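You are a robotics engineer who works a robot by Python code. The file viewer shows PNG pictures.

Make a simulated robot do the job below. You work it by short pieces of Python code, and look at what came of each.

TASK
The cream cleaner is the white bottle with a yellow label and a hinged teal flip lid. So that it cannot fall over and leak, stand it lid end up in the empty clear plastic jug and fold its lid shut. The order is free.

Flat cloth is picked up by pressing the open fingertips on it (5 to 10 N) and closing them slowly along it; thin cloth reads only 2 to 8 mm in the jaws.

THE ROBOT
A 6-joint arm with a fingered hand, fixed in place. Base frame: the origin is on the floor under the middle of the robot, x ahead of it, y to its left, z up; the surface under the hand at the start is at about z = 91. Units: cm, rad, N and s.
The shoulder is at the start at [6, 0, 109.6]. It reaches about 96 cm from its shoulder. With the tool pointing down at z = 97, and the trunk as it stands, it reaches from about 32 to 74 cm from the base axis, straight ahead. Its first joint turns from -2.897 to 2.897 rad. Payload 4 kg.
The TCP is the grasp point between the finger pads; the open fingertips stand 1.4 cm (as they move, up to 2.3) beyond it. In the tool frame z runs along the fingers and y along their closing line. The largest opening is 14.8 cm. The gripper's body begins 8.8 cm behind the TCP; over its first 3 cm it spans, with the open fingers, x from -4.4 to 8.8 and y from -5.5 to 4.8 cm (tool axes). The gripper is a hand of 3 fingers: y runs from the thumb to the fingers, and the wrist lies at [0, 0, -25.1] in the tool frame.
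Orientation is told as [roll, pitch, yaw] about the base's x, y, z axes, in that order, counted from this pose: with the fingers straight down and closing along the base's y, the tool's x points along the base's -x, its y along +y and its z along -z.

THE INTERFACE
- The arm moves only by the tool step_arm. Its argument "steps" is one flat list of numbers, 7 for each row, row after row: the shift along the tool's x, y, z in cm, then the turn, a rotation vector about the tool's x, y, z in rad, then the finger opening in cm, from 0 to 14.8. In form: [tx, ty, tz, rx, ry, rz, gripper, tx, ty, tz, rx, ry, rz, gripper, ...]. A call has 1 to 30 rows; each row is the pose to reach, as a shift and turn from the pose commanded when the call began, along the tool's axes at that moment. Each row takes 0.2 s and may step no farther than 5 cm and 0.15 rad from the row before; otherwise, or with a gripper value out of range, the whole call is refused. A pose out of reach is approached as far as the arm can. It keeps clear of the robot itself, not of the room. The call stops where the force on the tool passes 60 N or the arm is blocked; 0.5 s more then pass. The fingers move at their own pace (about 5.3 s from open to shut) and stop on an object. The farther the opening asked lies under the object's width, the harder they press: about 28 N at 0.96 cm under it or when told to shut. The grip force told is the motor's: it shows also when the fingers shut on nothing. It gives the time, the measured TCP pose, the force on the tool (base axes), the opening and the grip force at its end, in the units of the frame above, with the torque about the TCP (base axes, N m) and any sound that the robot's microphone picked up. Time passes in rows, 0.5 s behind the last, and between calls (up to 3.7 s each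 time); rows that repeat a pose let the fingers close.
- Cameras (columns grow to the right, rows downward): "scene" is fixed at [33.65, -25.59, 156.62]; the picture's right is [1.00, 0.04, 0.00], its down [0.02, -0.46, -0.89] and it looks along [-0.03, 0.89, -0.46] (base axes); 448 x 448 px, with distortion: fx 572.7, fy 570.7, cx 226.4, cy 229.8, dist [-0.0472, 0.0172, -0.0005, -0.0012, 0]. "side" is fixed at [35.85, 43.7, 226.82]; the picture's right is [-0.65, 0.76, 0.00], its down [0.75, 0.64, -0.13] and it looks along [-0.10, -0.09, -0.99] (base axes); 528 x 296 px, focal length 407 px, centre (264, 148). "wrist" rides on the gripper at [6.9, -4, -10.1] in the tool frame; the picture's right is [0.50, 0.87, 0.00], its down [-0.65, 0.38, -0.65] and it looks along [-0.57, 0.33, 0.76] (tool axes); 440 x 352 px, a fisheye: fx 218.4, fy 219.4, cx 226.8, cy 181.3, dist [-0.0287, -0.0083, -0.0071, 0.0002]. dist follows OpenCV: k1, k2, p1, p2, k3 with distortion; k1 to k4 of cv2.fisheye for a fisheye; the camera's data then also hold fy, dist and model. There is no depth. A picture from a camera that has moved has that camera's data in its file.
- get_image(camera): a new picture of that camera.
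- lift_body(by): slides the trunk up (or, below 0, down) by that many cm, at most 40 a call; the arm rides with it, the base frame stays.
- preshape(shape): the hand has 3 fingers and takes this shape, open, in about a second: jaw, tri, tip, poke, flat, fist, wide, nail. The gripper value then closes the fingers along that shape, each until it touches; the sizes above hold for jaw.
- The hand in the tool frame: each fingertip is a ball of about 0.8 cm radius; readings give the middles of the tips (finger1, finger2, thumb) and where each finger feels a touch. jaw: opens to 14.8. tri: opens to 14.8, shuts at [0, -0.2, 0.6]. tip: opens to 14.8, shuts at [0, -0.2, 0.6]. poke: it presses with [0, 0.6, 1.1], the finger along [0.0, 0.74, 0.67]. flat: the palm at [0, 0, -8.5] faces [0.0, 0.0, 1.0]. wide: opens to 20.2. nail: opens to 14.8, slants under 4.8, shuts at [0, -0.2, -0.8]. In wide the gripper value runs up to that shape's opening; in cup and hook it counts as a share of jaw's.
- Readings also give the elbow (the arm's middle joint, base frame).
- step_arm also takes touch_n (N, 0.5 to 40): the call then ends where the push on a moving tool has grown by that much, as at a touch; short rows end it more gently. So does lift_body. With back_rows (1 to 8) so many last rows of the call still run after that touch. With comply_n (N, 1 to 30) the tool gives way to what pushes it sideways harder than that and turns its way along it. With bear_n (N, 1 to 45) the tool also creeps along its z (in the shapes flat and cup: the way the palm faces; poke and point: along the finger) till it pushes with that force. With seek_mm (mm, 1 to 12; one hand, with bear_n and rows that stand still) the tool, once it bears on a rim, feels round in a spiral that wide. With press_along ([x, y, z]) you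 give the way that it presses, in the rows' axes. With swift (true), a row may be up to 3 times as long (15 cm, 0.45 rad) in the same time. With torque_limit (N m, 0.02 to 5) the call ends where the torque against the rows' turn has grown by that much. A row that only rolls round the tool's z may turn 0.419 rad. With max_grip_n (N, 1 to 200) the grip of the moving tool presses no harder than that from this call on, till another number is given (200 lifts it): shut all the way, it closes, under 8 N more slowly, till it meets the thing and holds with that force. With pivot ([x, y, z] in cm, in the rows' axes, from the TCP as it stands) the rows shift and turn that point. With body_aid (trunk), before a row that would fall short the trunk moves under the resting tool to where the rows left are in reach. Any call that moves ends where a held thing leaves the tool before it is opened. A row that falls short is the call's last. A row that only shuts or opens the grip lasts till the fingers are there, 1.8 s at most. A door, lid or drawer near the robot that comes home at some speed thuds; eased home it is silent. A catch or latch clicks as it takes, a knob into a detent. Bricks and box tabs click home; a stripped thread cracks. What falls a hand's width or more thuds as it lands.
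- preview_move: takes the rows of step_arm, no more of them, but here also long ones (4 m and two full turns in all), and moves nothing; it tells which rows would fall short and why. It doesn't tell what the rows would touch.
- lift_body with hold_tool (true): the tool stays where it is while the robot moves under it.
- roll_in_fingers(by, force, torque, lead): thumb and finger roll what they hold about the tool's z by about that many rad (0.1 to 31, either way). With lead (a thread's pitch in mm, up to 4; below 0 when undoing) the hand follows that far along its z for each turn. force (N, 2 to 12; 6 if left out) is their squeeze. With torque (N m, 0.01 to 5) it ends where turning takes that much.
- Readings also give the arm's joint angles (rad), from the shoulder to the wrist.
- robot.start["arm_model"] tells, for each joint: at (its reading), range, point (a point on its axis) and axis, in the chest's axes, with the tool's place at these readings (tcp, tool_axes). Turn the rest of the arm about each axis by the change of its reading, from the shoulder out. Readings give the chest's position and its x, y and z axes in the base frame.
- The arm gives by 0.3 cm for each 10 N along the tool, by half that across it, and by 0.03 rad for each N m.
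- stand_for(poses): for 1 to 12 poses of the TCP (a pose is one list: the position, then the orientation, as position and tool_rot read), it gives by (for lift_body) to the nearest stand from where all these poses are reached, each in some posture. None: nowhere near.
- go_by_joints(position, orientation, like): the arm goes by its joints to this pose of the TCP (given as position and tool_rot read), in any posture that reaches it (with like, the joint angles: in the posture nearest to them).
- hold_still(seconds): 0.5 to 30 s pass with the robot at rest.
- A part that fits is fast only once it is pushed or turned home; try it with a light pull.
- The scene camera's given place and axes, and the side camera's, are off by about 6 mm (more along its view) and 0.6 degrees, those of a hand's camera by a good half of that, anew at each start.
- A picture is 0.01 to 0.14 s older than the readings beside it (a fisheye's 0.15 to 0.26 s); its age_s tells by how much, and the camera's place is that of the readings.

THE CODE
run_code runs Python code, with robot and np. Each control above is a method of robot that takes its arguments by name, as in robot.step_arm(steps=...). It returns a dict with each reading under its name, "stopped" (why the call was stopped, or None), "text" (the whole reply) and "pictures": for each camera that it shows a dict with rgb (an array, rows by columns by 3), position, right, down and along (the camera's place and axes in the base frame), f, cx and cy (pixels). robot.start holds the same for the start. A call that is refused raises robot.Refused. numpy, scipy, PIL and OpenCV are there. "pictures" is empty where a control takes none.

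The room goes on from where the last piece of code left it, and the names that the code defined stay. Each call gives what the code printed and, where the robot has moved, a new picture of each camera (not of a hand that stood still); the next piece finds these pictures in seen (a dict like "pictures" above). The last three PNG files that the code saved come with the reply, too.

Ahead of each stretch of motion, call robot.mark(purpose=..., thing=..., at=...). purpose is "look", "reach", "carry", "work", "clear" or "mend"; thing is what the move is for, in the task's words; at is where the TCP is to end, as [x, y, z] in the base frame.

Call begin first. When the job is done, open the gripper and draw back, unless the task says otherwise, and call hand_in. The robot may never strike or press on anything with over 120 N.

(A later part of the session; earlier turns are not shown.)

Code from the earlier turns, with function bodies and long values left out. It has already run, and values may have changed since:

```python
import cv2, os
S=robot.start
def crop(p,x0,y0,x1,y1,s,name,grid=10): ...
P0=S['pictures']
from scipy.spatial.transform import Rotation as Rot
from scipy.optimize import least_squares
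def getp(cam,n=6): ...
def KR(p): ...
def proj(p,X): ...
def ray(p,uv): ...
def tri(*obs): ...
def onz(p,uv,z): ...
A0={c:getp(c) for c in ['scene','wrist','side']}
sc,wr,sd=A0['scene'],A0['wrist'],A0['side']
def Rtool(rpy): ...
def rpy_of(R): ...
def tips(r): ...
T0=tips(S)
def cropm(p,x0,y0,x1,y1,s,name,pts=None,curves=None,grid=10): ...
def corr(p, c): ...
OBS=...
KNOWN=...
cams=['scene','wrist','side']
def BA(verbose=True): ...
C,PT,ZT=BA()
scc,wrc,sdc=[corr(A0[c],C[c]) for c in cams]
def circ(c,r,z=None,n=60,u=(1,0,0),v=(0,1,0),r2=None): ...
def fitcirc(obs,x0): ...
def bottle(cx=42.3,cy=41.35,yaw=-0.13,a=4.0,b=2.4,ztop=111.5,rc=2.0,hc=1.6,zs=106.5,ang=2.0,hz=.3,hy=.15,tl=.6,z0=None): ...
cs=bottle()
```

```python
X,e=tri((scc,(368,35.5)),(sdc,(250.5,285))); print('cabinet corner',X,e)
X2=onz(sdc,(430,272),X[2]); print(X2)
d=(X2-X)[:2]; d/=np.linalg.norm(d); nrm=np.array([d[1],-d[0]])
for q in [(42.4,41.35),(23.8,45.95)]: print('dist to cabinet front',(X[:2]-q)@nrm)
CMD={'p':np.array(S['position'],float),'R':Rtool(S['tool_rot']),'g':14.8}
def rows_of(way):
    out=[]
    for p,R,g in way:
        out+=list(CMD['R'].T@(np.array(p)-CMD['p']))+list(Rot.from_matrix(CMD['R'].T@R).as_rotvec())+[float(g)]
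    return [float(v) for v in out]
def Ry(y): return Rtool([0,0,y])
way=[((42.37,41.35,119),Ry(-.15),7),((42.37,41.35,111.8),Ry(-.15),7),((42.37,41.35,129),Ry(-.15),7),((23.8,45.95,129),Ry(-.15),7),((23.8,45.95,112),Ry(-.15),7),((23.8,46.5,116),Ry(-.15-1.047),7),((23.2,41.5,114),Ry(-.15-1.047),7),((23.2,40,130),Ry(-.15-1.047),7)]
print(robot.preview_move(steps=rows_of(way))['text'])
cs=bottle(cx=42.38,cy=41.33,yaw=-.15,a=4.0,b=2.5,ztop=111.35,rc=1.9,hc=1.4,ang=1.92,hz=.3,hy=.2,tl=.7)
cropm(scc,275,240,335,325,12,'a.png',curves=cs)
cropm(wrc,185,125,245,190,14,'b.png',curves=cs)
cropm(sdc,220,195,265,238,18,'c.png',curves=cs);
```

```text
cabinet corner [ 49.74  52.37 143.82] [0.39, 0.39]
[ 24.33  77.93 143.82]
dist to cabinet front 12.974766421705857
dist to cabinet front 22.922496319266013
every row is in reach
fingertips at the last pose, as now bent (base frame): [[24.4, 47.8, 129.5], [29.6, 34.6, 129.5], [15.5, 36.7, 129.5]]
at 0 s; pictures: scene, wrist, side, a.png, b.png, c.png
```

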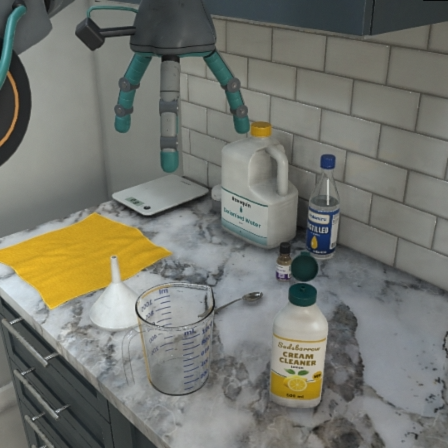

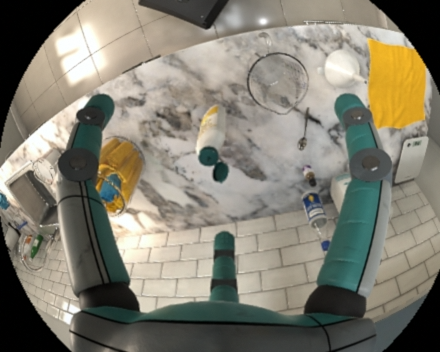

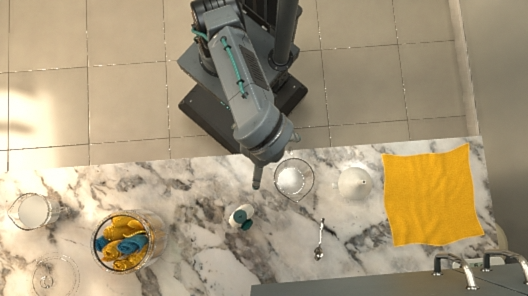

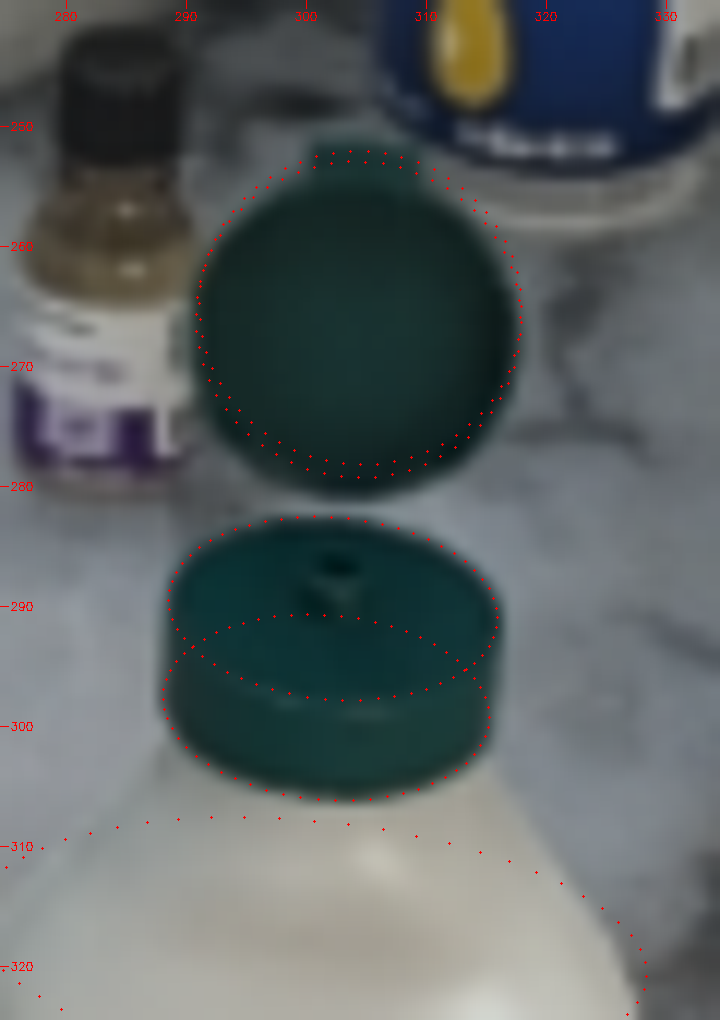

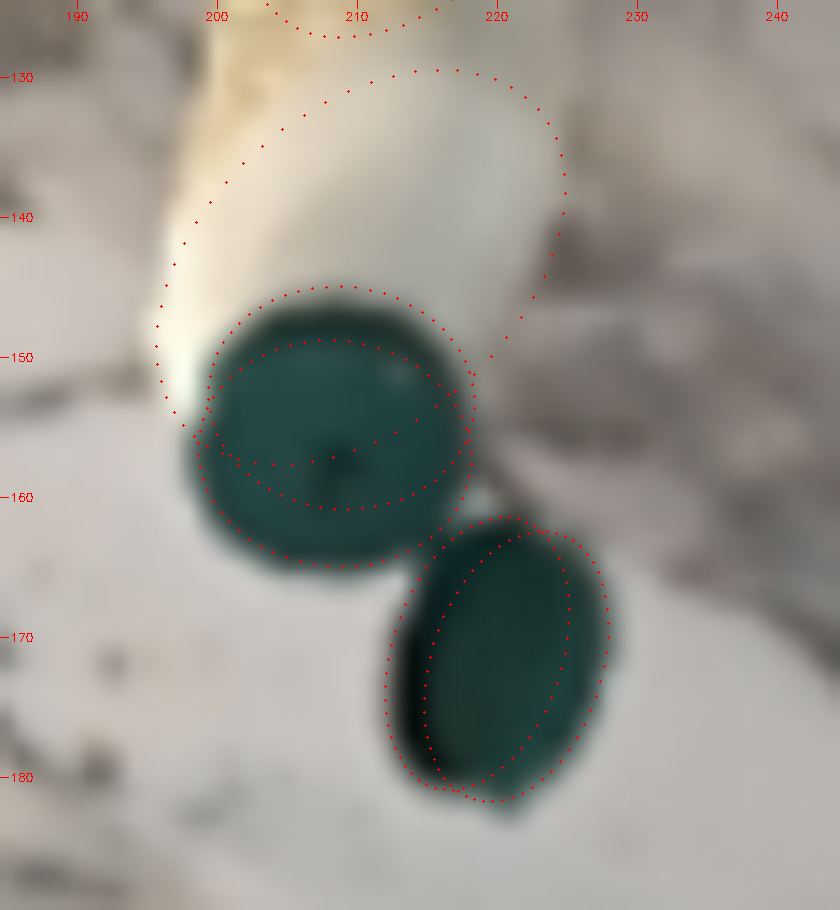

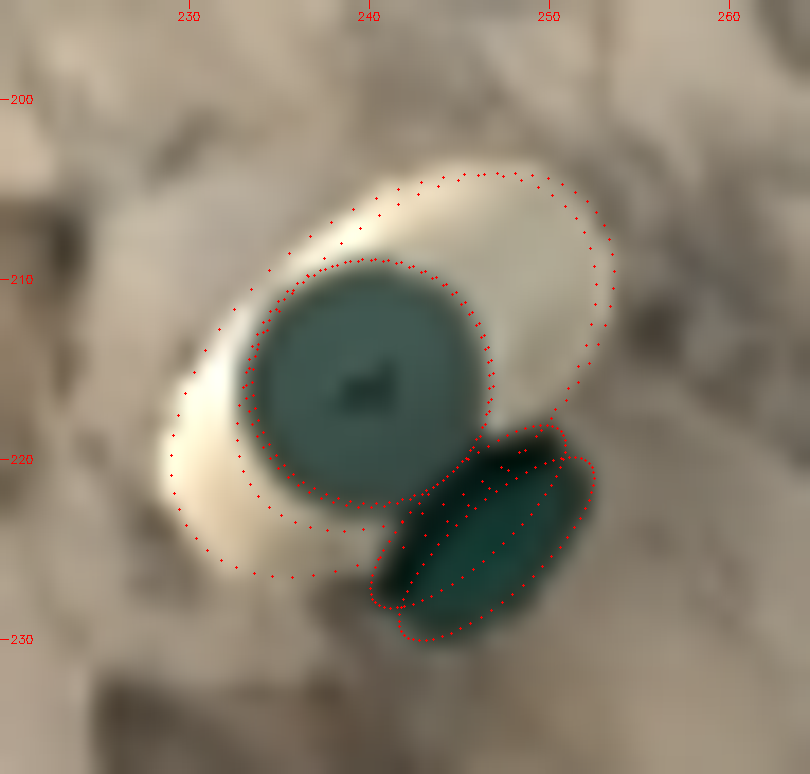

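```python
from math import comb
def bez(P,s):
    P=np.array(P,float);n=len(P)-1
    return sum(comb(n,i)*(1-s)**(n-i)*s**i*P[i] for i in range(n+1))
def resample(Q,n,ease=True):
    Q=np.array(Q,float); L=np.r_[0,np.cumsum(np.linalg.norm(np.diff(Q,axis=0),axis=1))]
    t=np.arange(1,n+1)/n; s=(t*t*(3-2*t)*.8+.2*t) if ease else t
    return np.c_[[np.interp(s*L[-1],L,Q[:,k]) for k in range(3)]].T,s
def go(way,**kw):
    r=robot.step_arm(steps=rows_of(way),**kw)
    print(r['text'])
    if r['stopped']: CMD['p']=np.array(r['position'],float);CMD['R']=Rtool(r['tool_rot'])
    else: CMD['p']=np.array(way[-1][0],float);CMD['R']=way[-1][1]
    CMD['g']=way[-1][2]
    return r
B=np.array([42.38,41.35])
Q=[bez([CMD['p'],[36,39.3,134],[*B,128],[*B,118.5]],s) for s in np.linspace(0,1,200)]
pts,s=resample(Q,14)
robot.mark(purpose='reach',thing='cream cleaner',at=[42.38,41.35,111.9])
r1=go([(p,Ry(-.15*k),7.0) for p,k in zip(pts,s)])
A1={c:getp(c) for c in cams}
T1=tips(r1);print(T1)
cropm(corr(A1['scene'],C['scene']),245,150,365,325,6,'a.png',T1,curves=cs)
cropm(corr(A1['wrist'],C['wrist']),130,40,320,240,5,'b.png',T1,curves=cs);
```

```text
time_s: 4.0
position: [42.39, 41.12, 118.65]
tool_rot: [0.004, 0.004, -0.15]
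force: [-0.2, -0.3, -0.5]
torque: [0.0, 0.06, -0.03]
gripper_width: 6.94
finger_force: 0.1
shape: jaw
fingertips: [[3.71, 2.21, 0.57], [-3.67, 2.2, 0.58], [-0.01, -4.26, 0.54]]
joint angles: [-0.843, 0.539, 0.0, 1.073, -0.581, 1.848, -1.164]
elbow: [21.19, 17.65, 141.3]
joints allow a turn about the tool's z of: [4.189, -1.745]
trunk travel left (down, up): [-52.7, 6.3]
chest position: [-0.09, 0.13, 109.63]
chest axes: [[1.0, 0.0, -0.0002], [0.0, 1.0, -0.0012], [0.0002, 0.0012, 1.0]]
[[ 39.05006559  43.86216746 118.10368899]
 [ 46.34560966  42.74948079 118.06412923]
 [ 41.76140595  36.90884324 118.09292882]]
at 4 s; pictures: scene, wrist, side, a.png, b.png
```

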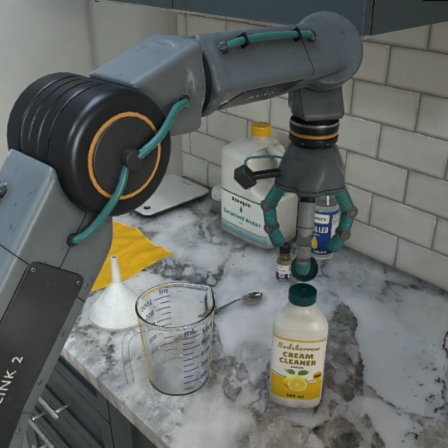

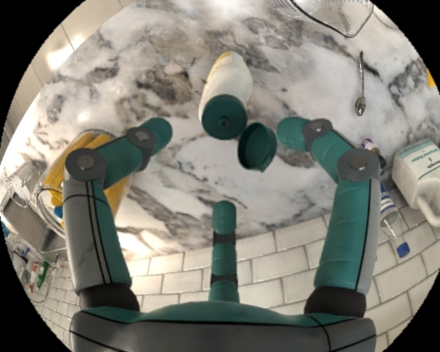

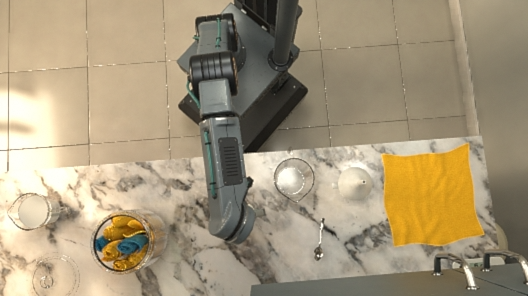

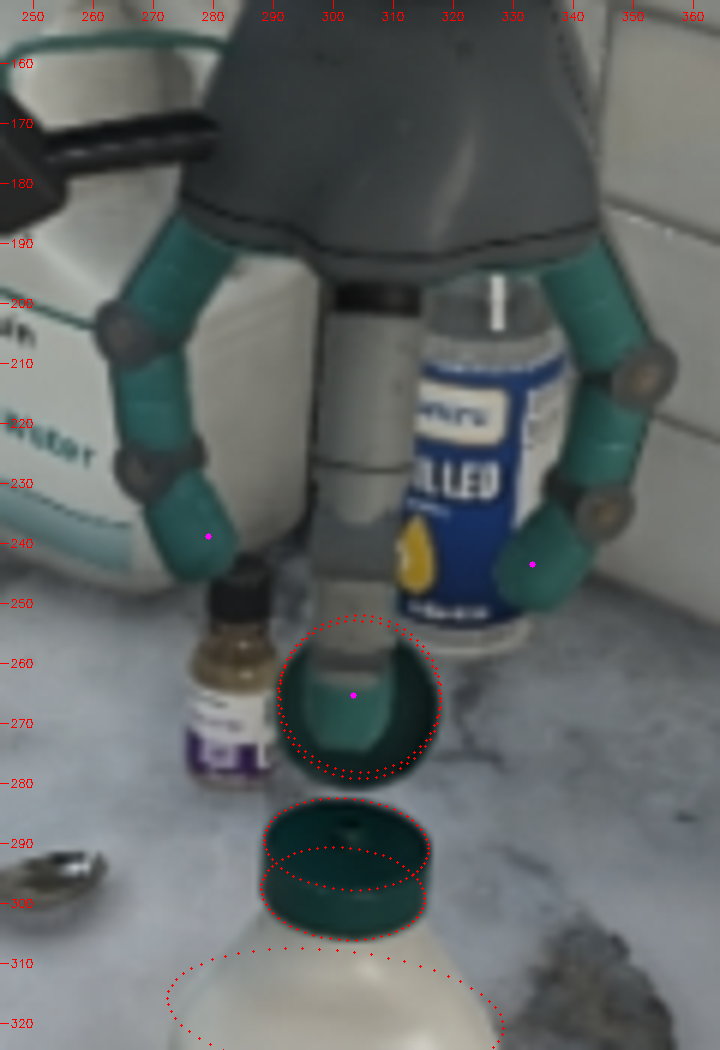

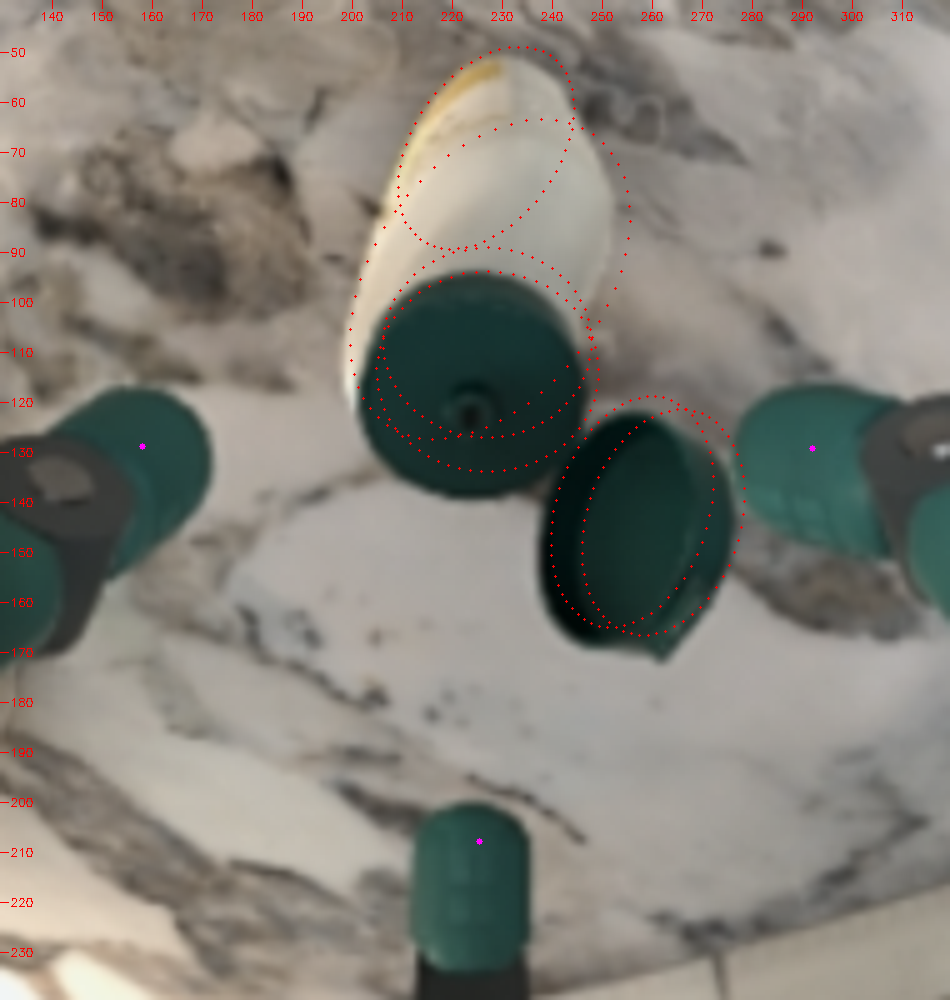

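```python
r=robot.get_image(camera='wrist'); print({k:v for k,v in r.items() if k!='pictures'})
for p in (r1['pictures'].get('wrist'),seen['wrist'],A1['wrist']):
    if p: print({k:p[k] for k in ('position','right','down','along')})
# camera-in-tool from the start
Kw,Rw0=KR(P0['wrist']); Rt0=Rtool(S['tool_rot'])
Rct=Rw0@Rt0; pct=Rt0.T@(P0['wrist']['position']-np.array(S['position'])); print(pct,Rct)
def toolpose(p):
    K,R=KR(p); Rt=R.T@Rct; U,_,Vt=np.linalg.svd(Rt); Rt=U@Vt
    return p['position']-Rt@pct,Rt
for p in (r1['pictures'].get('wrist'),A1['wrist']):
    if p: a,b=toolpose(p); print(a,rpy_of(b))
def bright(p,g=0.55):
    q=dict(p); q['rgb']=(255*(p['rgb']/255.)**g).astype(np.uint8); return q
crop(bright(A1['wrist']),190,85,290,180,10,'a.png')
crop(A1['wrist'],260,0,400,130,7,'b.png');
```

```text
{'stopped': None, 'text': 'taken', 'taken': ''}
{'position': array([ 35.15,  38.14, 128.7 ]), 'right': array([-0.3667,  0.9303,  0.0036]), 'down': array([0.7047, 0.2753, 0.6539]), 'along': array([ 0.6074,  0.2423, -0.7566])}
{'position': array([ 35.15,  38.14, 128.7 ]), 'right': array([-0.3667,  0.9303,  0.0036]), 'down': array([0.7047, 0.2753, 0.6539]), 'along': array([ 0.6074,  0.2423, -0.7566])}
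[  6.99569299  -4.0967989  -10.2111027 ] [[ 5.01265099e-01  8.65299436e-01  1.64034007e-04]
 [-6.55674245e-01  3.79907866e-01 -6.52465071e-01]
 [-5.64615335e-01  3.26907808e-01  7.57892281e-01]]
[ 42.68248325  41.19131381 118.50484035] [ 0.00419563  0.00019092 -0.14955864]
at 4 s; pictures: a.png, b.png
```

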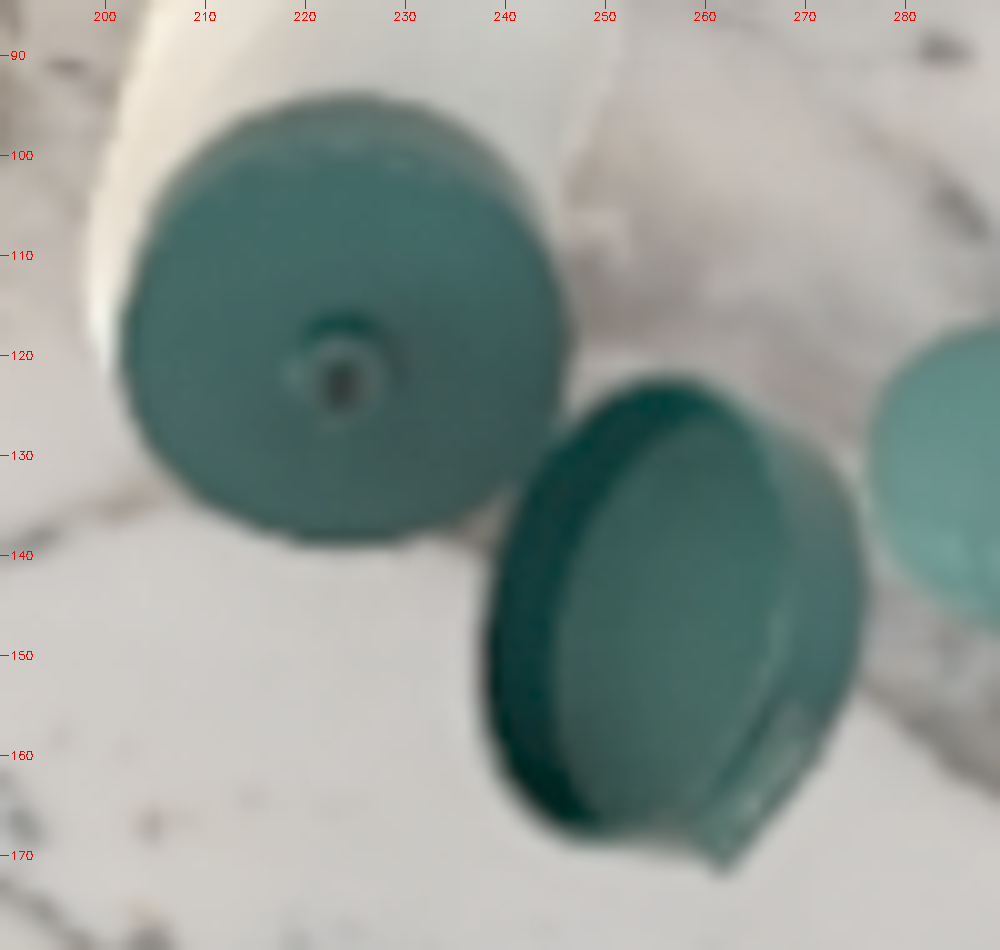

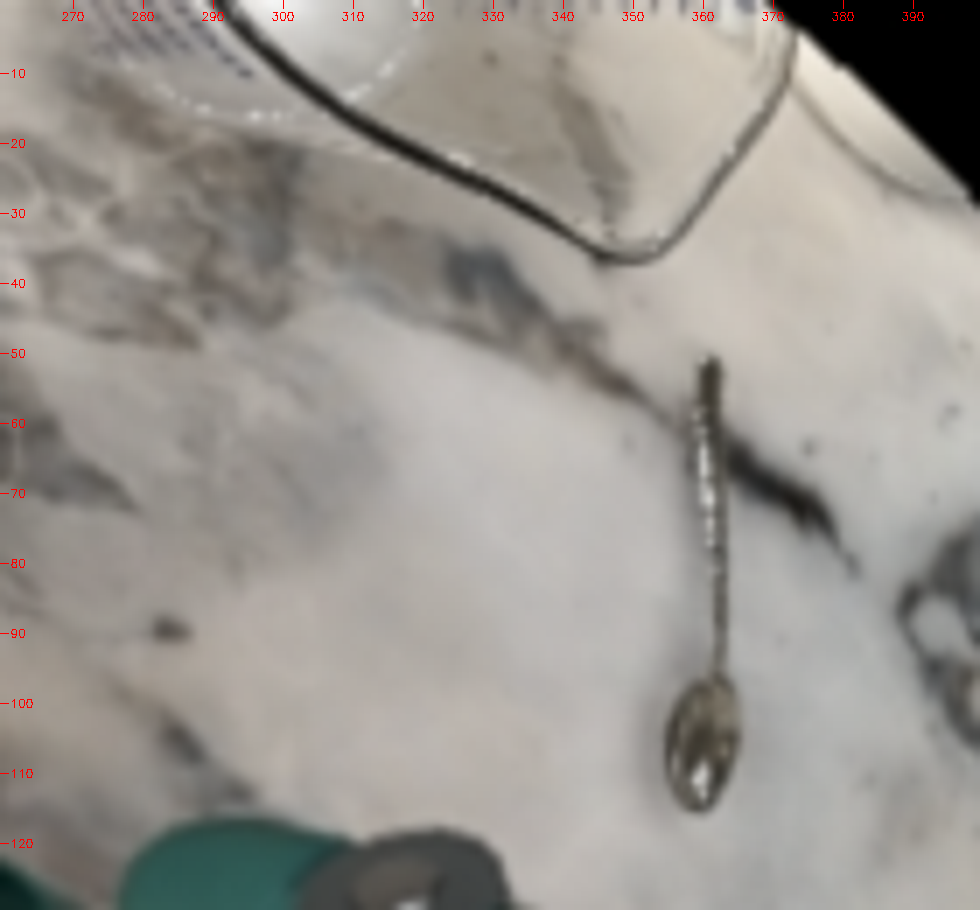

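```python
pcn=np.array([6.93,-4.0,-10.1]); 
rt=np.array([.5,.8660,0]); al=np.array([-.5660,.3268,.7569]); al/=np.linalg.norm(al); dn=np.cross(al,rt); Rcn=np.array([rt,dn,al])
def wristcam(p,tp,Rt):
    q=dict(p); q['position']=tp+Rt@pcn; q['right'],q['down'],q['along']=Rcn@Rt.T; return q
STOP={0:dict(A=A0,r=S,cmd=(np.array(S['position']),Ry(0))),1:dict(A=A1,r=r1,cmd=(CMD['p'].copy(),CMD['R']))}
OB={n:[(c,0,uv,s) for c,p,uv,s in OBS[n]] for n in OBS}
OB['nozzle'].append(('wrist',1,(223.6,123),.5)); OB['spout'].append(('wrist',1,(351.5,36.8),1.5)); OB['spot'].append(('wrist',1,(283.8,89.5),.5))
OB['spoonend'].append(('wrist',1,(361,50.5),.7)); OB['spoontip'].append(('wrist',1,(359.5,115.5),.7)); OB['tab'].append(('wrist',1,(266,165),2))
KN=[('scene',0,(122,124.8),0,.6),('scene',0,(241.7,125.9),1,.6),('scene',0,(168.8,163.3),2,.6),('side',0,(255.5,185.7),1,.6),
    ('wrist',0,(347.5,106.5),0,1.5),('wrist',0,(224.3,240),1,1.5),('wrist',0,(101,107),2,1.5),
    ('scene',1,(277.3,239.7),0,.7),('scene',1,(333.8,244.7),1,.7),('scene',1,(302.3,267.5),2,.7),
    ('wrist',1,(292.5,132),0,1.5),('wrist',1,(224,211.5),1,1.5),('wrist',1,(157,132),2,1.5)]
def symtips(r):
    f=np.array(r['fingertips']); rad=np.hypot(f[:,0],f[:,1]).mean(); z=f[:,2].mean()
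    return np.array([[rad*.866,rad*.5,z],[-rad*.866,rad*.5,z],[0,-rad,z]])
def BA2():
    names=list(OB); st=list(STOP); ns=len(st)
    def unpack(x):
        C={c:x[6*i:6*i+6] for i,c in enumerate(cams)}
        TP={k:(STOP[k]['cmd'][0]+x[22+6*i:25+6*i],Rot.from_rotvec(x[25+6*i:28+6*i]).as_matrix()@STOP[k]['cmd'][1]) for i,k in enumerate(st)}
        CAM={}
        for k in st:
            for c in STOP[k]['A']:
                p=STOP[k]['A'][c]
                CAM[c,k]=corr(wristcam(p,*TP[k]) if c=='wrist' else p,C[c])
        return C,TP,CAM,{n:x[22+6*ns+3*i:25+6*ns+3*i] for i,n in enumerate(names)}
    x0=np.r_[np.zeros(18),91.,np.zeros(3+6*ns),np.concatenate([tri(*[(STOP[k]['A'][c],uv) for c,k,uv,s in OB[n]])[0] for n in names])]
    def res(x):
        C,TP,CAM,PT=unpack(x); r=[]
        for c in cams:
            s=0.55 if c=='wrist' else 1
            r+=list(C[c][:3]/(0.008*s))+list(C[c][3:]/(np.array([.45,.45,.8])*s))
        r+=list(x[19:22]/.15)
        for i,k in enumerate(st):
            tp,Rt=TP[k]; rd=STOP[k]['r']; w=STOP[k]['A']['wrist']
            r+=list((tp-rd['position'])/.1)+list((tp+Rt@pcn-w['position'])/.1)+list((tp-STOP[k]['cmd'][0]-x[19:22])/STOP[k].get('sig',.1))
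            r+=list(Rot.from_matrix(Rt@Rtool(rd['tool_rot']).T).as_rotvec()/.003)+list(x[25+6*i:28+6*i]/.005)
            r+=list(Rot.from_matrix((Rcn@Rt.T).T@KR(w)[1]).as_rotvec()/.003)
        for n in names:
            X=PT[n]
            for c,k,uv,s in OB[n]: r+=list((proj(CAM[c,k],X)[0]-uv)/s)
            if n in('c1','c2','c3'): r.append((X[2]-x[18]-.2)/.2)
            if n.startswith('spot'): r.append((X[2]-x[18])/.05)
        r.append((x[18]-91)/.5)
        for c,k,uv,j,s in KN:
            X=TP[k][0]+TP[k][1]@symtips(STOP[k]['r'])[j]; r+=list((proj(CAM[c,k],X)[0]-uv)/s)
        return np.array(r)
    f=least_squares(res,x0,loss='soft_l1',f_scale=2,x_scale='jac'); C,TP,CAM,PT=unpack(f.x)
    print('rms',np.sqrt(np.mean(f.fun**2)).round(2),'max',np.abs(f.fun).max().round(1),'table',f.x[18].round(2),'cmd offset',f.x[19:22].round(2))
    print({k:(TP[k][0].round(2),rpy_of(TP[k][1]).round(3)) for k in TP}); print({n:PT[n].round(2) for n in PT})
    return C,TP,CAM,PT,f.x[18],f.x[19:22]
C,TP,CAM,PT,ZT,OFF=BA2()
RIM=lambda:[(CAM['scene',0],[(135.7,307),(140,317),(150,323),(172,327),(195,323.3),(208,314.5),(150,288.5),(165,284)]),
 (CAM['wrist',0],[(247.5,80),(251,66),(260,57),(277,52.7),(292,56),(302,65),(307.5,80),(252,96)]),
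 (CAM['side',0],[(274,176),(279,164),(293,157.6),(307,163),(313.5,177),(311,187),(277,188)])]
print('rim',fitcirc(RIM(),[24,46,105.3,5.7]))
def capmodel(cx,cy,ztop,yaw,rc,hc,ang,hy,hz,tl,n=60,a=None):
    u=np.array([np.cos(yaw),np.sin(yaw),0]);v=np.array([-np.sin(yaw),np.cos(yaw),0]);w=np.array([0,0,1.])
    ang=ang if a is None else a
    H=np.array([cx,cy,ztop+hz])+v*(rc+hy)
    d=-v*np.cos(ang)+w*np.sin(ang); nn=v*np.sin(ang)+w*np.cos(ang)
    return [circ((cx,cy),rc,ztop,n=n),circ((cx,cy),rc,ztop-hc,n=n)]+[circ(H+d*(rc+hy)+nn*k,rc,u=u,v=d,n=n) for k in (-hz,tl-hz)]
E=[(('wrist',1),0,[(201.5,119),(205,130),(213,136.7),(224,139),(235,136.5),(246.5,118),(224,99.5)]),(('wrist',1),1,[(224,93.6),(214,96),(234,96)]),
   (('wrist',1),2,[(256,121.7),(247,127),(240,137),(237.5,150),(239.5,161),(247,168.3)]),(('wrist',1),3,[(270,129.5),(275,137),(276.2,146),(273.5,156)]),
   (('scene',0),0,[(288.4,291),(293,284.6),(302,282.6),(311,285),(316.3,291),(302,298.3)]),(('scene',0),1,[(302,306.1),(293,303.8),(311,304.2)]),
   (('scene',0),2,[(290.6,267),(317.6,268),(304,281),(295,277.3),(313,277.7)]),(('scene',0),3,[(296,256.8),(313,257)])]
def resc(x):
    cs=capmodel(*x,n=1500); r=[]
    for key,i,uvs in E:
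        U=proj(CAM[key],cs[i]).astype(np.float32)
        for uv in uvs: r.append(cv2.pointPolygonTest(U.reshape(-1,1,2),uv,True))
    return np.r_[r,(x[7]-.15)/.3,x[8]/.3]
f=least_squares(resc,[42.4,41.3,111.35,-.15,1.9,1.4,1.92,.2,.1,.8],diff_step=None,jac=lambda x:np.array([(resc(x+e*.005)-resc(x-e*.005))/.01 for e in np.eye(10)]).T)
CM=f.x; print(dict(zip('cx cy ztop yaw rc hc ang hy hz tl'.split(),CM.round(3))),f.fun.round(1))
cropm(bright(CAM['wrist',1]),190,85,290,180,9,'a.png',curves=capmodel(*CM))
cropm(bright(CAM['scene',0]),275,240,335,325,10,'b.png',curves=capmodel(*CM));
```

```text
rms 0.61 max 3.8 table 91.22 cmd offset [ 0.02 -0.11  0.07]
{0: (array([ 26.64,  36.  , 136.14]), array([ 0.001, -0.001, -0.   ])), 1: (array([ 42.4 ,  41.16, 118.59]), array([ 0.003,  0.003, -0.149]))}
{'nozzle': array([ 42.55,  41.17, 112.19]), 'tab': array([ 42.92,  44.59, 115.89]), 'spout': array([ 29.14,  50.88, 105.52]), 'funnel': array([ 11.01,  62.72, 103.66]), 'c1': array([-2.52, 63.07, 91.35]), 'c2': array([18.64, 85.13, 91.42]), 'c3': array([ -3.7, 105.4,  91.5]), 'button': array([  9.76, 105.37,  92.96]), 'spoonend': array([26.36, 61.78, 91.45]), 'spoontip': array([38.23, 68.92, 92.08]), 'spot': array([41.57, 51.99, 91.23])}
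rim (array([ 23.97,  45.8 , 105.63,   5.88]), array([0.2, 0.1, 0.4, 0.4, 0.3, 0.1, 0.1, 0.6, 0.1, 0.6, 0.4, 0.4, 0.1,
       0. , 0.5, 0.1, 0.2, 0. , 0.1, 0.1, 0.2, 0.1, 0.1]))
{'cx': np.float64(42.563), 'cy': np.float64(41.168), 'ztop': np.float64(111.6), 'yaw': np.float64(-0.135), 'rc': np.float64(1.912), 'hc': np.float64(1.344), 'ang': np.float64(2.009), 'hy': np.float64(0.09), 'hz': np.float64(0.177), 'tl': np.float64(0.587)} [ 0.1 -0.1 -0.2  0.1 -0.  -0.2  0.7 -0.2 -0.1 -0.1 -0.9  0.3  0.1  0.
 -0.3  0.1  1.1 -0.  -0.5 -0.1 -0.5  0.4 -0.1  0.1 -0.1 -0.3 -0.  -0.1
  0.4 -0.1  0.3 -0.  -0.   0.2  0.1  0.1 -0.2  0.6]
at 4 s; pictures: a.png, b.png
```

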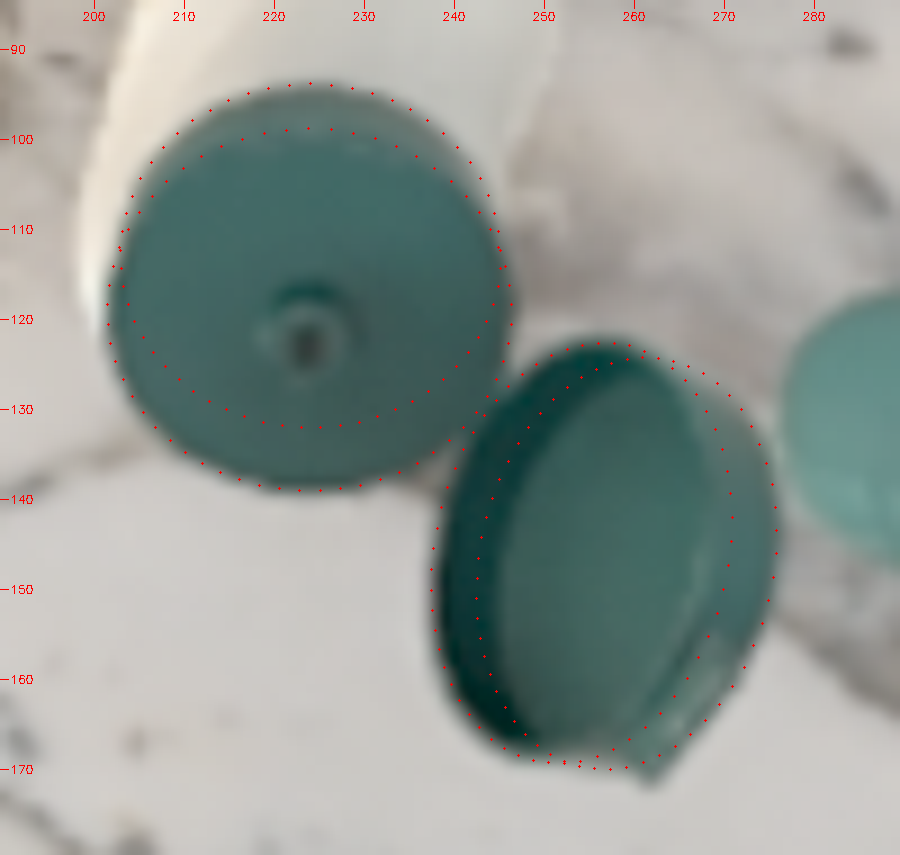

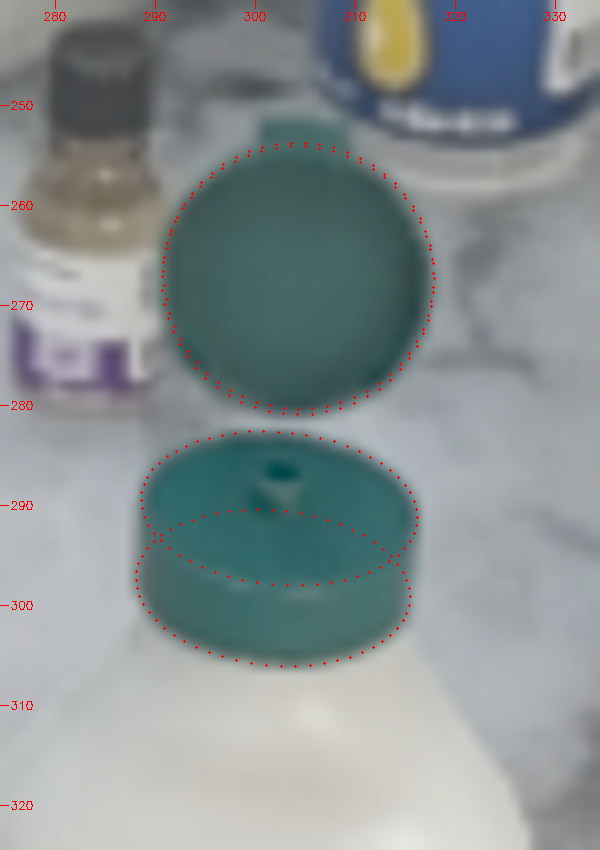

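```python
SH=np.array([0.02,-0.15,0.08]); CMD['p']=CMD['p']+SH
for k in STOP: STOP[k]['cmd']=(STOP[k]['cmd'][0]+SH,STOP[k]['cmd'][1])
G=np.array([42.56,41.17,111.45]); YG=-.14
pts,s=resample([CMD['p'],[G[0],G[1],116],G],7)
robot.mark(purpose='reach',thing='cream cleaner',at=list(G))
way=[(p,Ry(YG),g) for p,g in zip(pts,[7,7,7,6.6,6.2,5.7,5.2])]+[(G,Ry(YG),2.6)]*3
r2=go(way)
A2={c:getp(c) for c in ['scene','wrist']}
STOP[2]=dict(A=A2,r=r2,cmd=(CMD['p'].copy(),CMD['R']))
def wc(p): return corr(wristcam(p,CMD['p'],CMD['R']),C['wrist'])
def scn(p): return corr(p,C['scene'])
cropm(bright(scn(A2['scene']),.75),245,220,365,420,5,'a.png',curves=capmodel(*CM))
cropm(bright(wc(A2['wrist']),.7),130,70,320,270,5,'b.png',curves=capmodel(*CM));
```

```text
time_s: 7.3
position: [42.53, 40.96, 111.36]
tool_rot: [0.005, 0.003, -0.139]
force: [-0.5, -1.0, -1.2]
mean force: [-0.29, 0.38, -0.08]
torque: [0.09, -0.02, 0.02]
gripper_width: 3.75
finger_force: 28.0
shape: jaw
fingertips: [[2.21, 1.11, 0.44], [-2.16, 1.25, 0.49], [0.0, -2.26, 0.42]]
touch: [[1.81, 1.02, 0.48], [-1.71, 1.04, 0.53], [-0.06, -1.87, 0.29]]
joint angles: [-0.84, 0.548, 0.0, 1.29, -0.452, 1.552, -1.049]
elbow: [21.65, 17.72, 141.57]
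joints allow a turn about the tool's z of: [4.014, -1.92]
trunk travel left (down, up): [-52.7, 6.3]
chest position: [-0.02, 0.2, 109.63]
chest axes: [[1.0, 0.0, -0.0004], [0.0, 1.0, -0.0015], [0.0004, 0.0015, 1.0]]
at 7 s; pictures: scene, wrist, side, a.png, b.png
```

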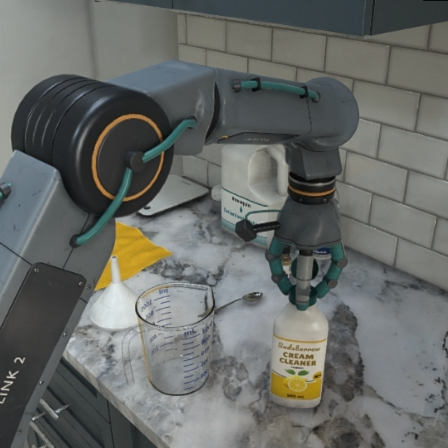

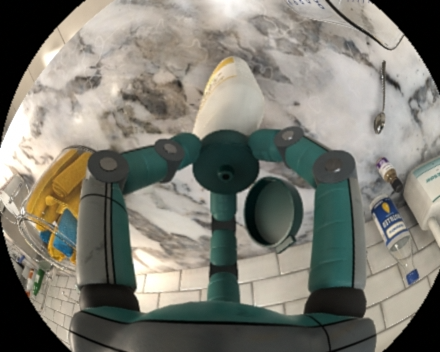

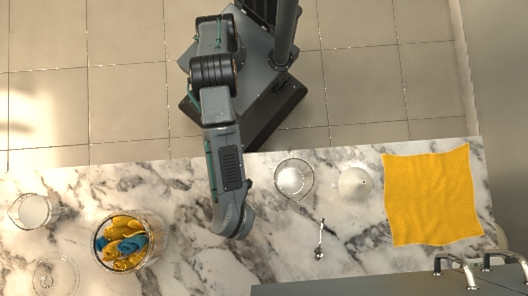

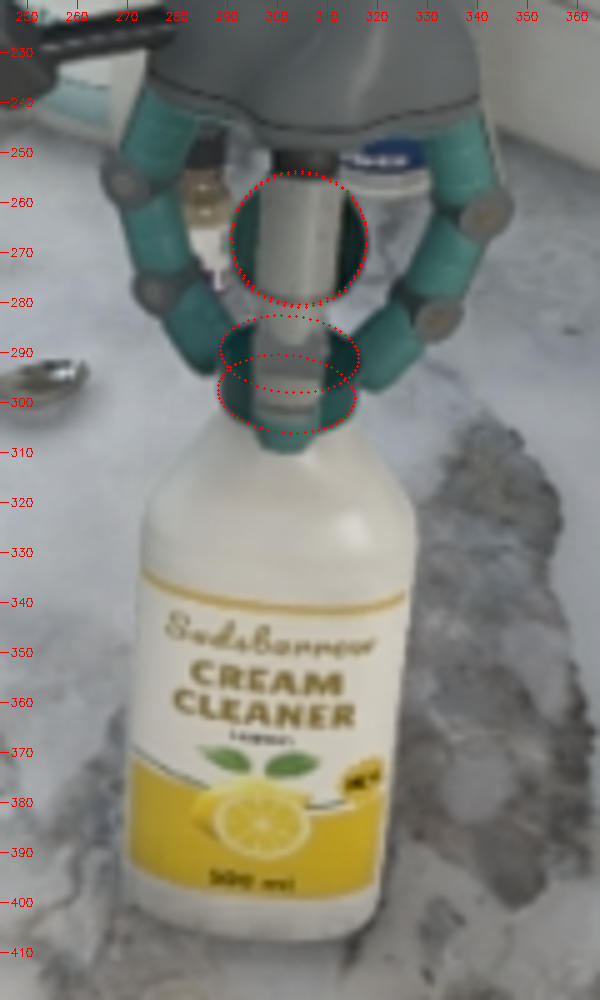

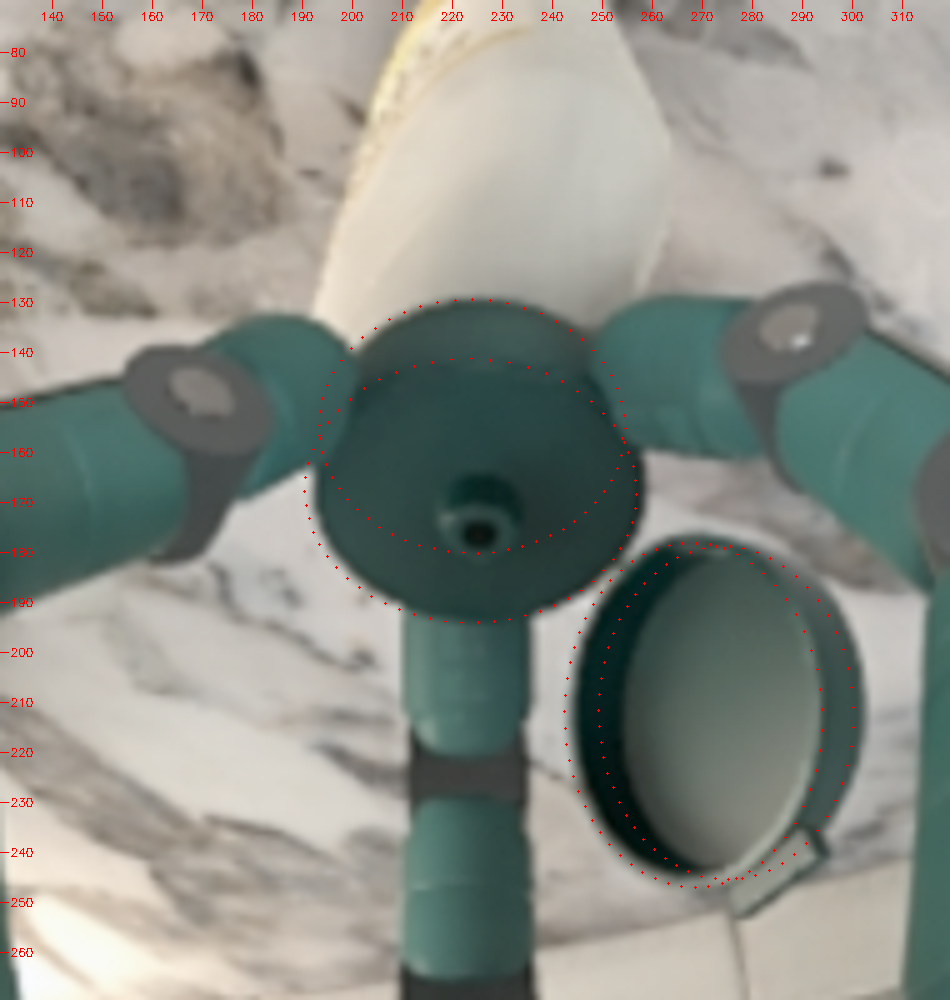

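```python
J=np.array([23.97,45.78])
Q=[bez([G,[G[0],G[1],122],[G[0]+.5,G[1],132],[34,43.3,130],[J[0],J[1],131.5],[J[0],J[1],127.2]],s) for s in np.linspace(0,1,300)]
pts,s=resample(Q,20)
for p in pts: print(p.round(1),'bottom',round(p[2]-20.25,1),'gap',round(np.linalg.norm(p[:2]-J)-4-6.1,1))
assert all((p[2]-20.25>106.8) or (np.linalg.norm(p[:2]-J)-10.1>3.5) for p in pts)
robot.mark(purpose='carry',thing='cream cleaner',at=[J[0],J[1],111.8])
r3=go([(p,Ry(YG),2.6) for p in pts])
A3={c:getp(c) for c in ['scene','wrist']}
STOP[3]=dict(A=A3,r=r3,cmd=(CMD['p'].copy(),CMD['R']))
def held(dp):
    m=CM.copy(); m[:3]+=dp
    u=np.array([np.cos(m[3]),np.sin(m[3]),0]);v=np.array([-np.sin(m[3]),np.cos(m[3]),0])
    return capmodel(*m)+[circ(m[:2],4.0,ZT+.3+dp[2],u=u,v=v,r2=2.5)]
jug=[circ(J,5.88,105.63,n=90),circ(J,4.6,ZT+.1)]
cropm(bright(scn(A3['scene']),.85),110,130,240,405,4,'a.png',curves=held(CMD['p']-G)+jug)
cropm(wc(A3['wrist']),130,0,320,260,4,'b.png',curves=held(CMD['p']-G)+jug);
```

```text
[ 42.6  41.2 112. ] bottom 91.7 gap 9.1
[ 42.6  41.2 112.9] bottom 92.6 gap 9.1
[ 42.6  41.2 114.1] bottom 93.9 gap 9.1
[ 42.5  41.2 115.7] bottom 95.4 gap 9.0
[ 42.5  41.2 117.4] bottom 97.2 gap 9.0
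[ 42.3  41.2 119.4] bottom 99.2 gap 8.8
[ 42.   41.3 121.5] bottom 101.3 gap 8.5
[ 41.4  41.5 123.7] bottom 103.4 gap 7.9
[ 40.4  41.8 125.8] bottom 105.5 gap 6.8
[ 38.8  42.1 127.5] bottom 107.3 gap 5.2
[ 36.9  42.6 128.8] bottom 108.5 gap 3.2
[ 34.7  43.1 129.6] bottom 109.3 gap 1.0
[ 32.6  43.7 130. ] bottom 109.7 gap -1.3
[ 30.5  44.2 130.1] bottom 109.8 gap -3.4
[ 28.6  44.7 130. ] bottom 109.7 gap -5.4
[ 26.9  45.1 129.7] bottom 109.4 gap -7.1
[ 25.5  45.4 129.2] bottom 109.0 gap -8.6
[ 24.5  45.7 128.5] bottom 108.3 gap -9.6
[ 24.   45.8 127.7] bottom 107.5 gap -10.0
[ 24.   45.8 127.2] bottom 107.0 gap -10.1
time_s: 12.6
position: [24.0, 45.62, 127.23]
tool_rot: [0.003, 0.001, -0.139]
force: [-0.6, 0.1, -7.5]
torque: [0.03, 0.02, 0.01]
gripper_width: 3.72
finger_force: 27.7
shape: jaw
fingertips: [[2.21, 1.11, 0.44], [-2.16, 1.25, 0.49], [0.0, -2.26, 0.42]]
touch: [[1.83, 0.93, 0.45], [-1.75, 1.01, 0.52], [0.01, -1.82, 0.46]]
joint angles: [-1.194, 0.389, 0.0, 1.045, -0.719, 2.11, -0.96]
elbow: [12.79, 16.87, 144.61]
joints allow a turn about the tool's z of: [3.84, -1.92]
trunk travel left (down, up): [-52.7, 6.3]
chest position: [-0.06, 0.21, 109.63]
chest axes: [[1.0, 0.0, 0.0], [0.0, 1.0, -0.0016], [0.0, 0.0016, 1.0]]
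at 13 s; pictures: scene, wrist, side, a.png, b.png
```

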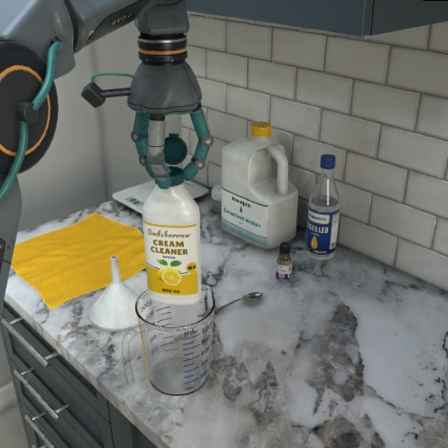

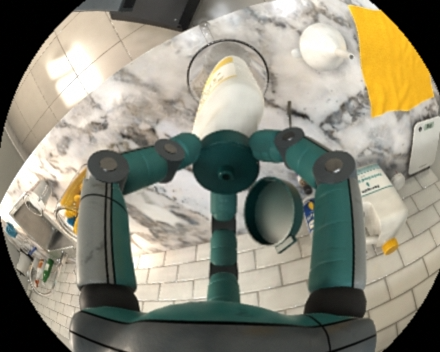

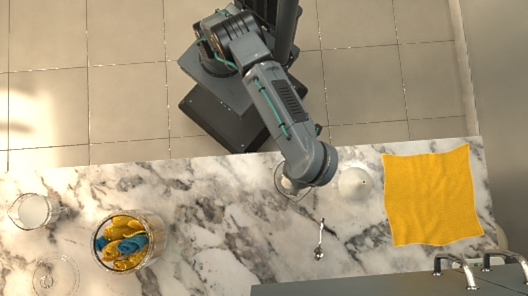

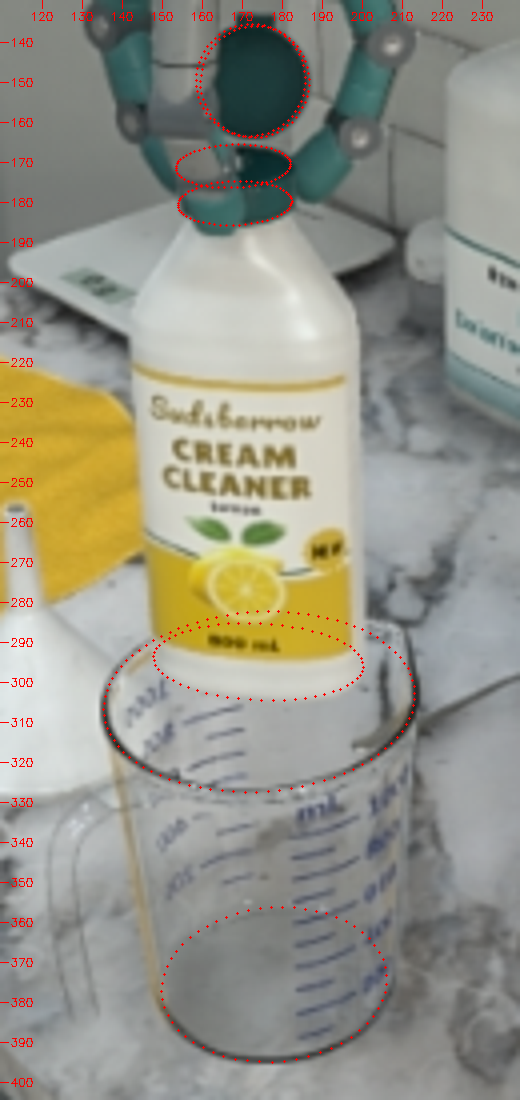

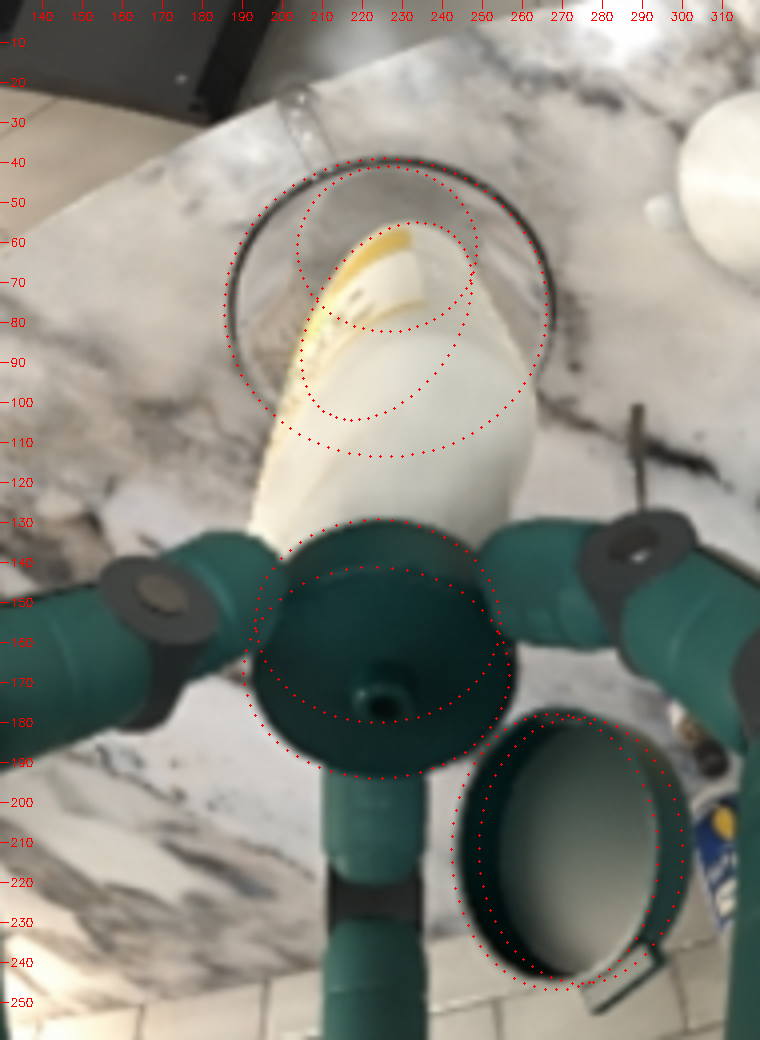

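```python
robot.mark(purpose='carry',thing='cream cleaner',at=[J[0],J[1]+.05,111.7])
pts,s=resample([CMD['p'],[J[0],J[1]+.05,112.9]],11)
r4=go([(p,Ry(YG),2.6) for p in pts])
if not r4['stopped'] and r4['force'][2]<-4.5:
    r5=go([((J[0],J[1]+.05,z),Ry(YG),2.6) for z in np.arange(112.65,111.15,-.2)],touch_n=4)
A5={c:getp(c) for c in ['scene','wrist']}
cropm(bright(scn(A5['scene']),.85),115,215,235,405,5,'a.png',curves=held(CMD['p']-G)+jug)
cropm(wc(A5['wrist']),130,0,320,260,4,'b.png',curves=held(CMD['p']-G)+jug);
```

```text
time_s: 15.3
position: [23.87, 45.65, 112.96]
tool_rot: [0.0, 0.001, -0.139]
force: [-1.3, 0.3, -7.0]
torque: [0.0, -0.03, -0.05]
gripper_width: 3.74
finger_force: 28.0
shape: jaw
fingertips: [[2.21, 1.11, 0.44], [-2.11, 1.28, 0.42], [0.0, -2.26, 0.42]]
touch: [[1.76, 1.02, 0.53], [-1.71, 1.01, 0.5], [-0.02, -1.81, 0.4]]
joint angles: [-1.196, 0.38, 0.0, 1.518, -0.424, 1.473, -0.661]
elbow: [12.3, 16.91, 144.61]
joints allow a turn about the tool's z of: [3.665, -2.269]
trunk travel left (down, up): [-52.7, 6.3]
chest position: [-0.06, 0.22, 109.63]
chest axes: [[1.0, 0.0, 0.0], [0.0, 1.0, -0.0016], [0.0, 0.0016, 1.0]]
time_s: 17.4
position: [23.96, 45.66, 111.75]
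tool_rot: [-0.002, 0.001, -0.139]
force: [0.2, -0.2, -5.3]
torque: [-0.04, -0.02, 0.03]
gripper_width: 3.76
finger_force: 27.6
shape: jaw
fingertips: [[2.19, 1.33, 0.5], [-2.11, 1.28, 0.42], [0.0, -2.26, 0.42]]
touch: [[1.78, 1.13, 0.51], [-1.69, 1.04, 0.53], [-0.01, -1.73, 0.45]]
joint angles: [-1.196, 0.389, 0.0, 1.543, -0.41, 1.433, -0.648]
elbow: [12.94, 17.33, 144.22]
joints allow a turn about the tool's z of: [3.665, -2.269]
trunk travel left (down, up): [-52.7, 6.3]
chest position: [-0.06, 0.2, 109.62]
chest axes: [[1.0, 0.0, 0.0], [0.0, 1.0, -0.0015], [0.0, 0.0015, 1.0]]
stopped in row 8: the force on the tool changed by as much as was asked; the commanded pose now lies on the row's line, as far along as the tool got
at 17 s; pictures: scene, wrist, side, a.png, b.png
```

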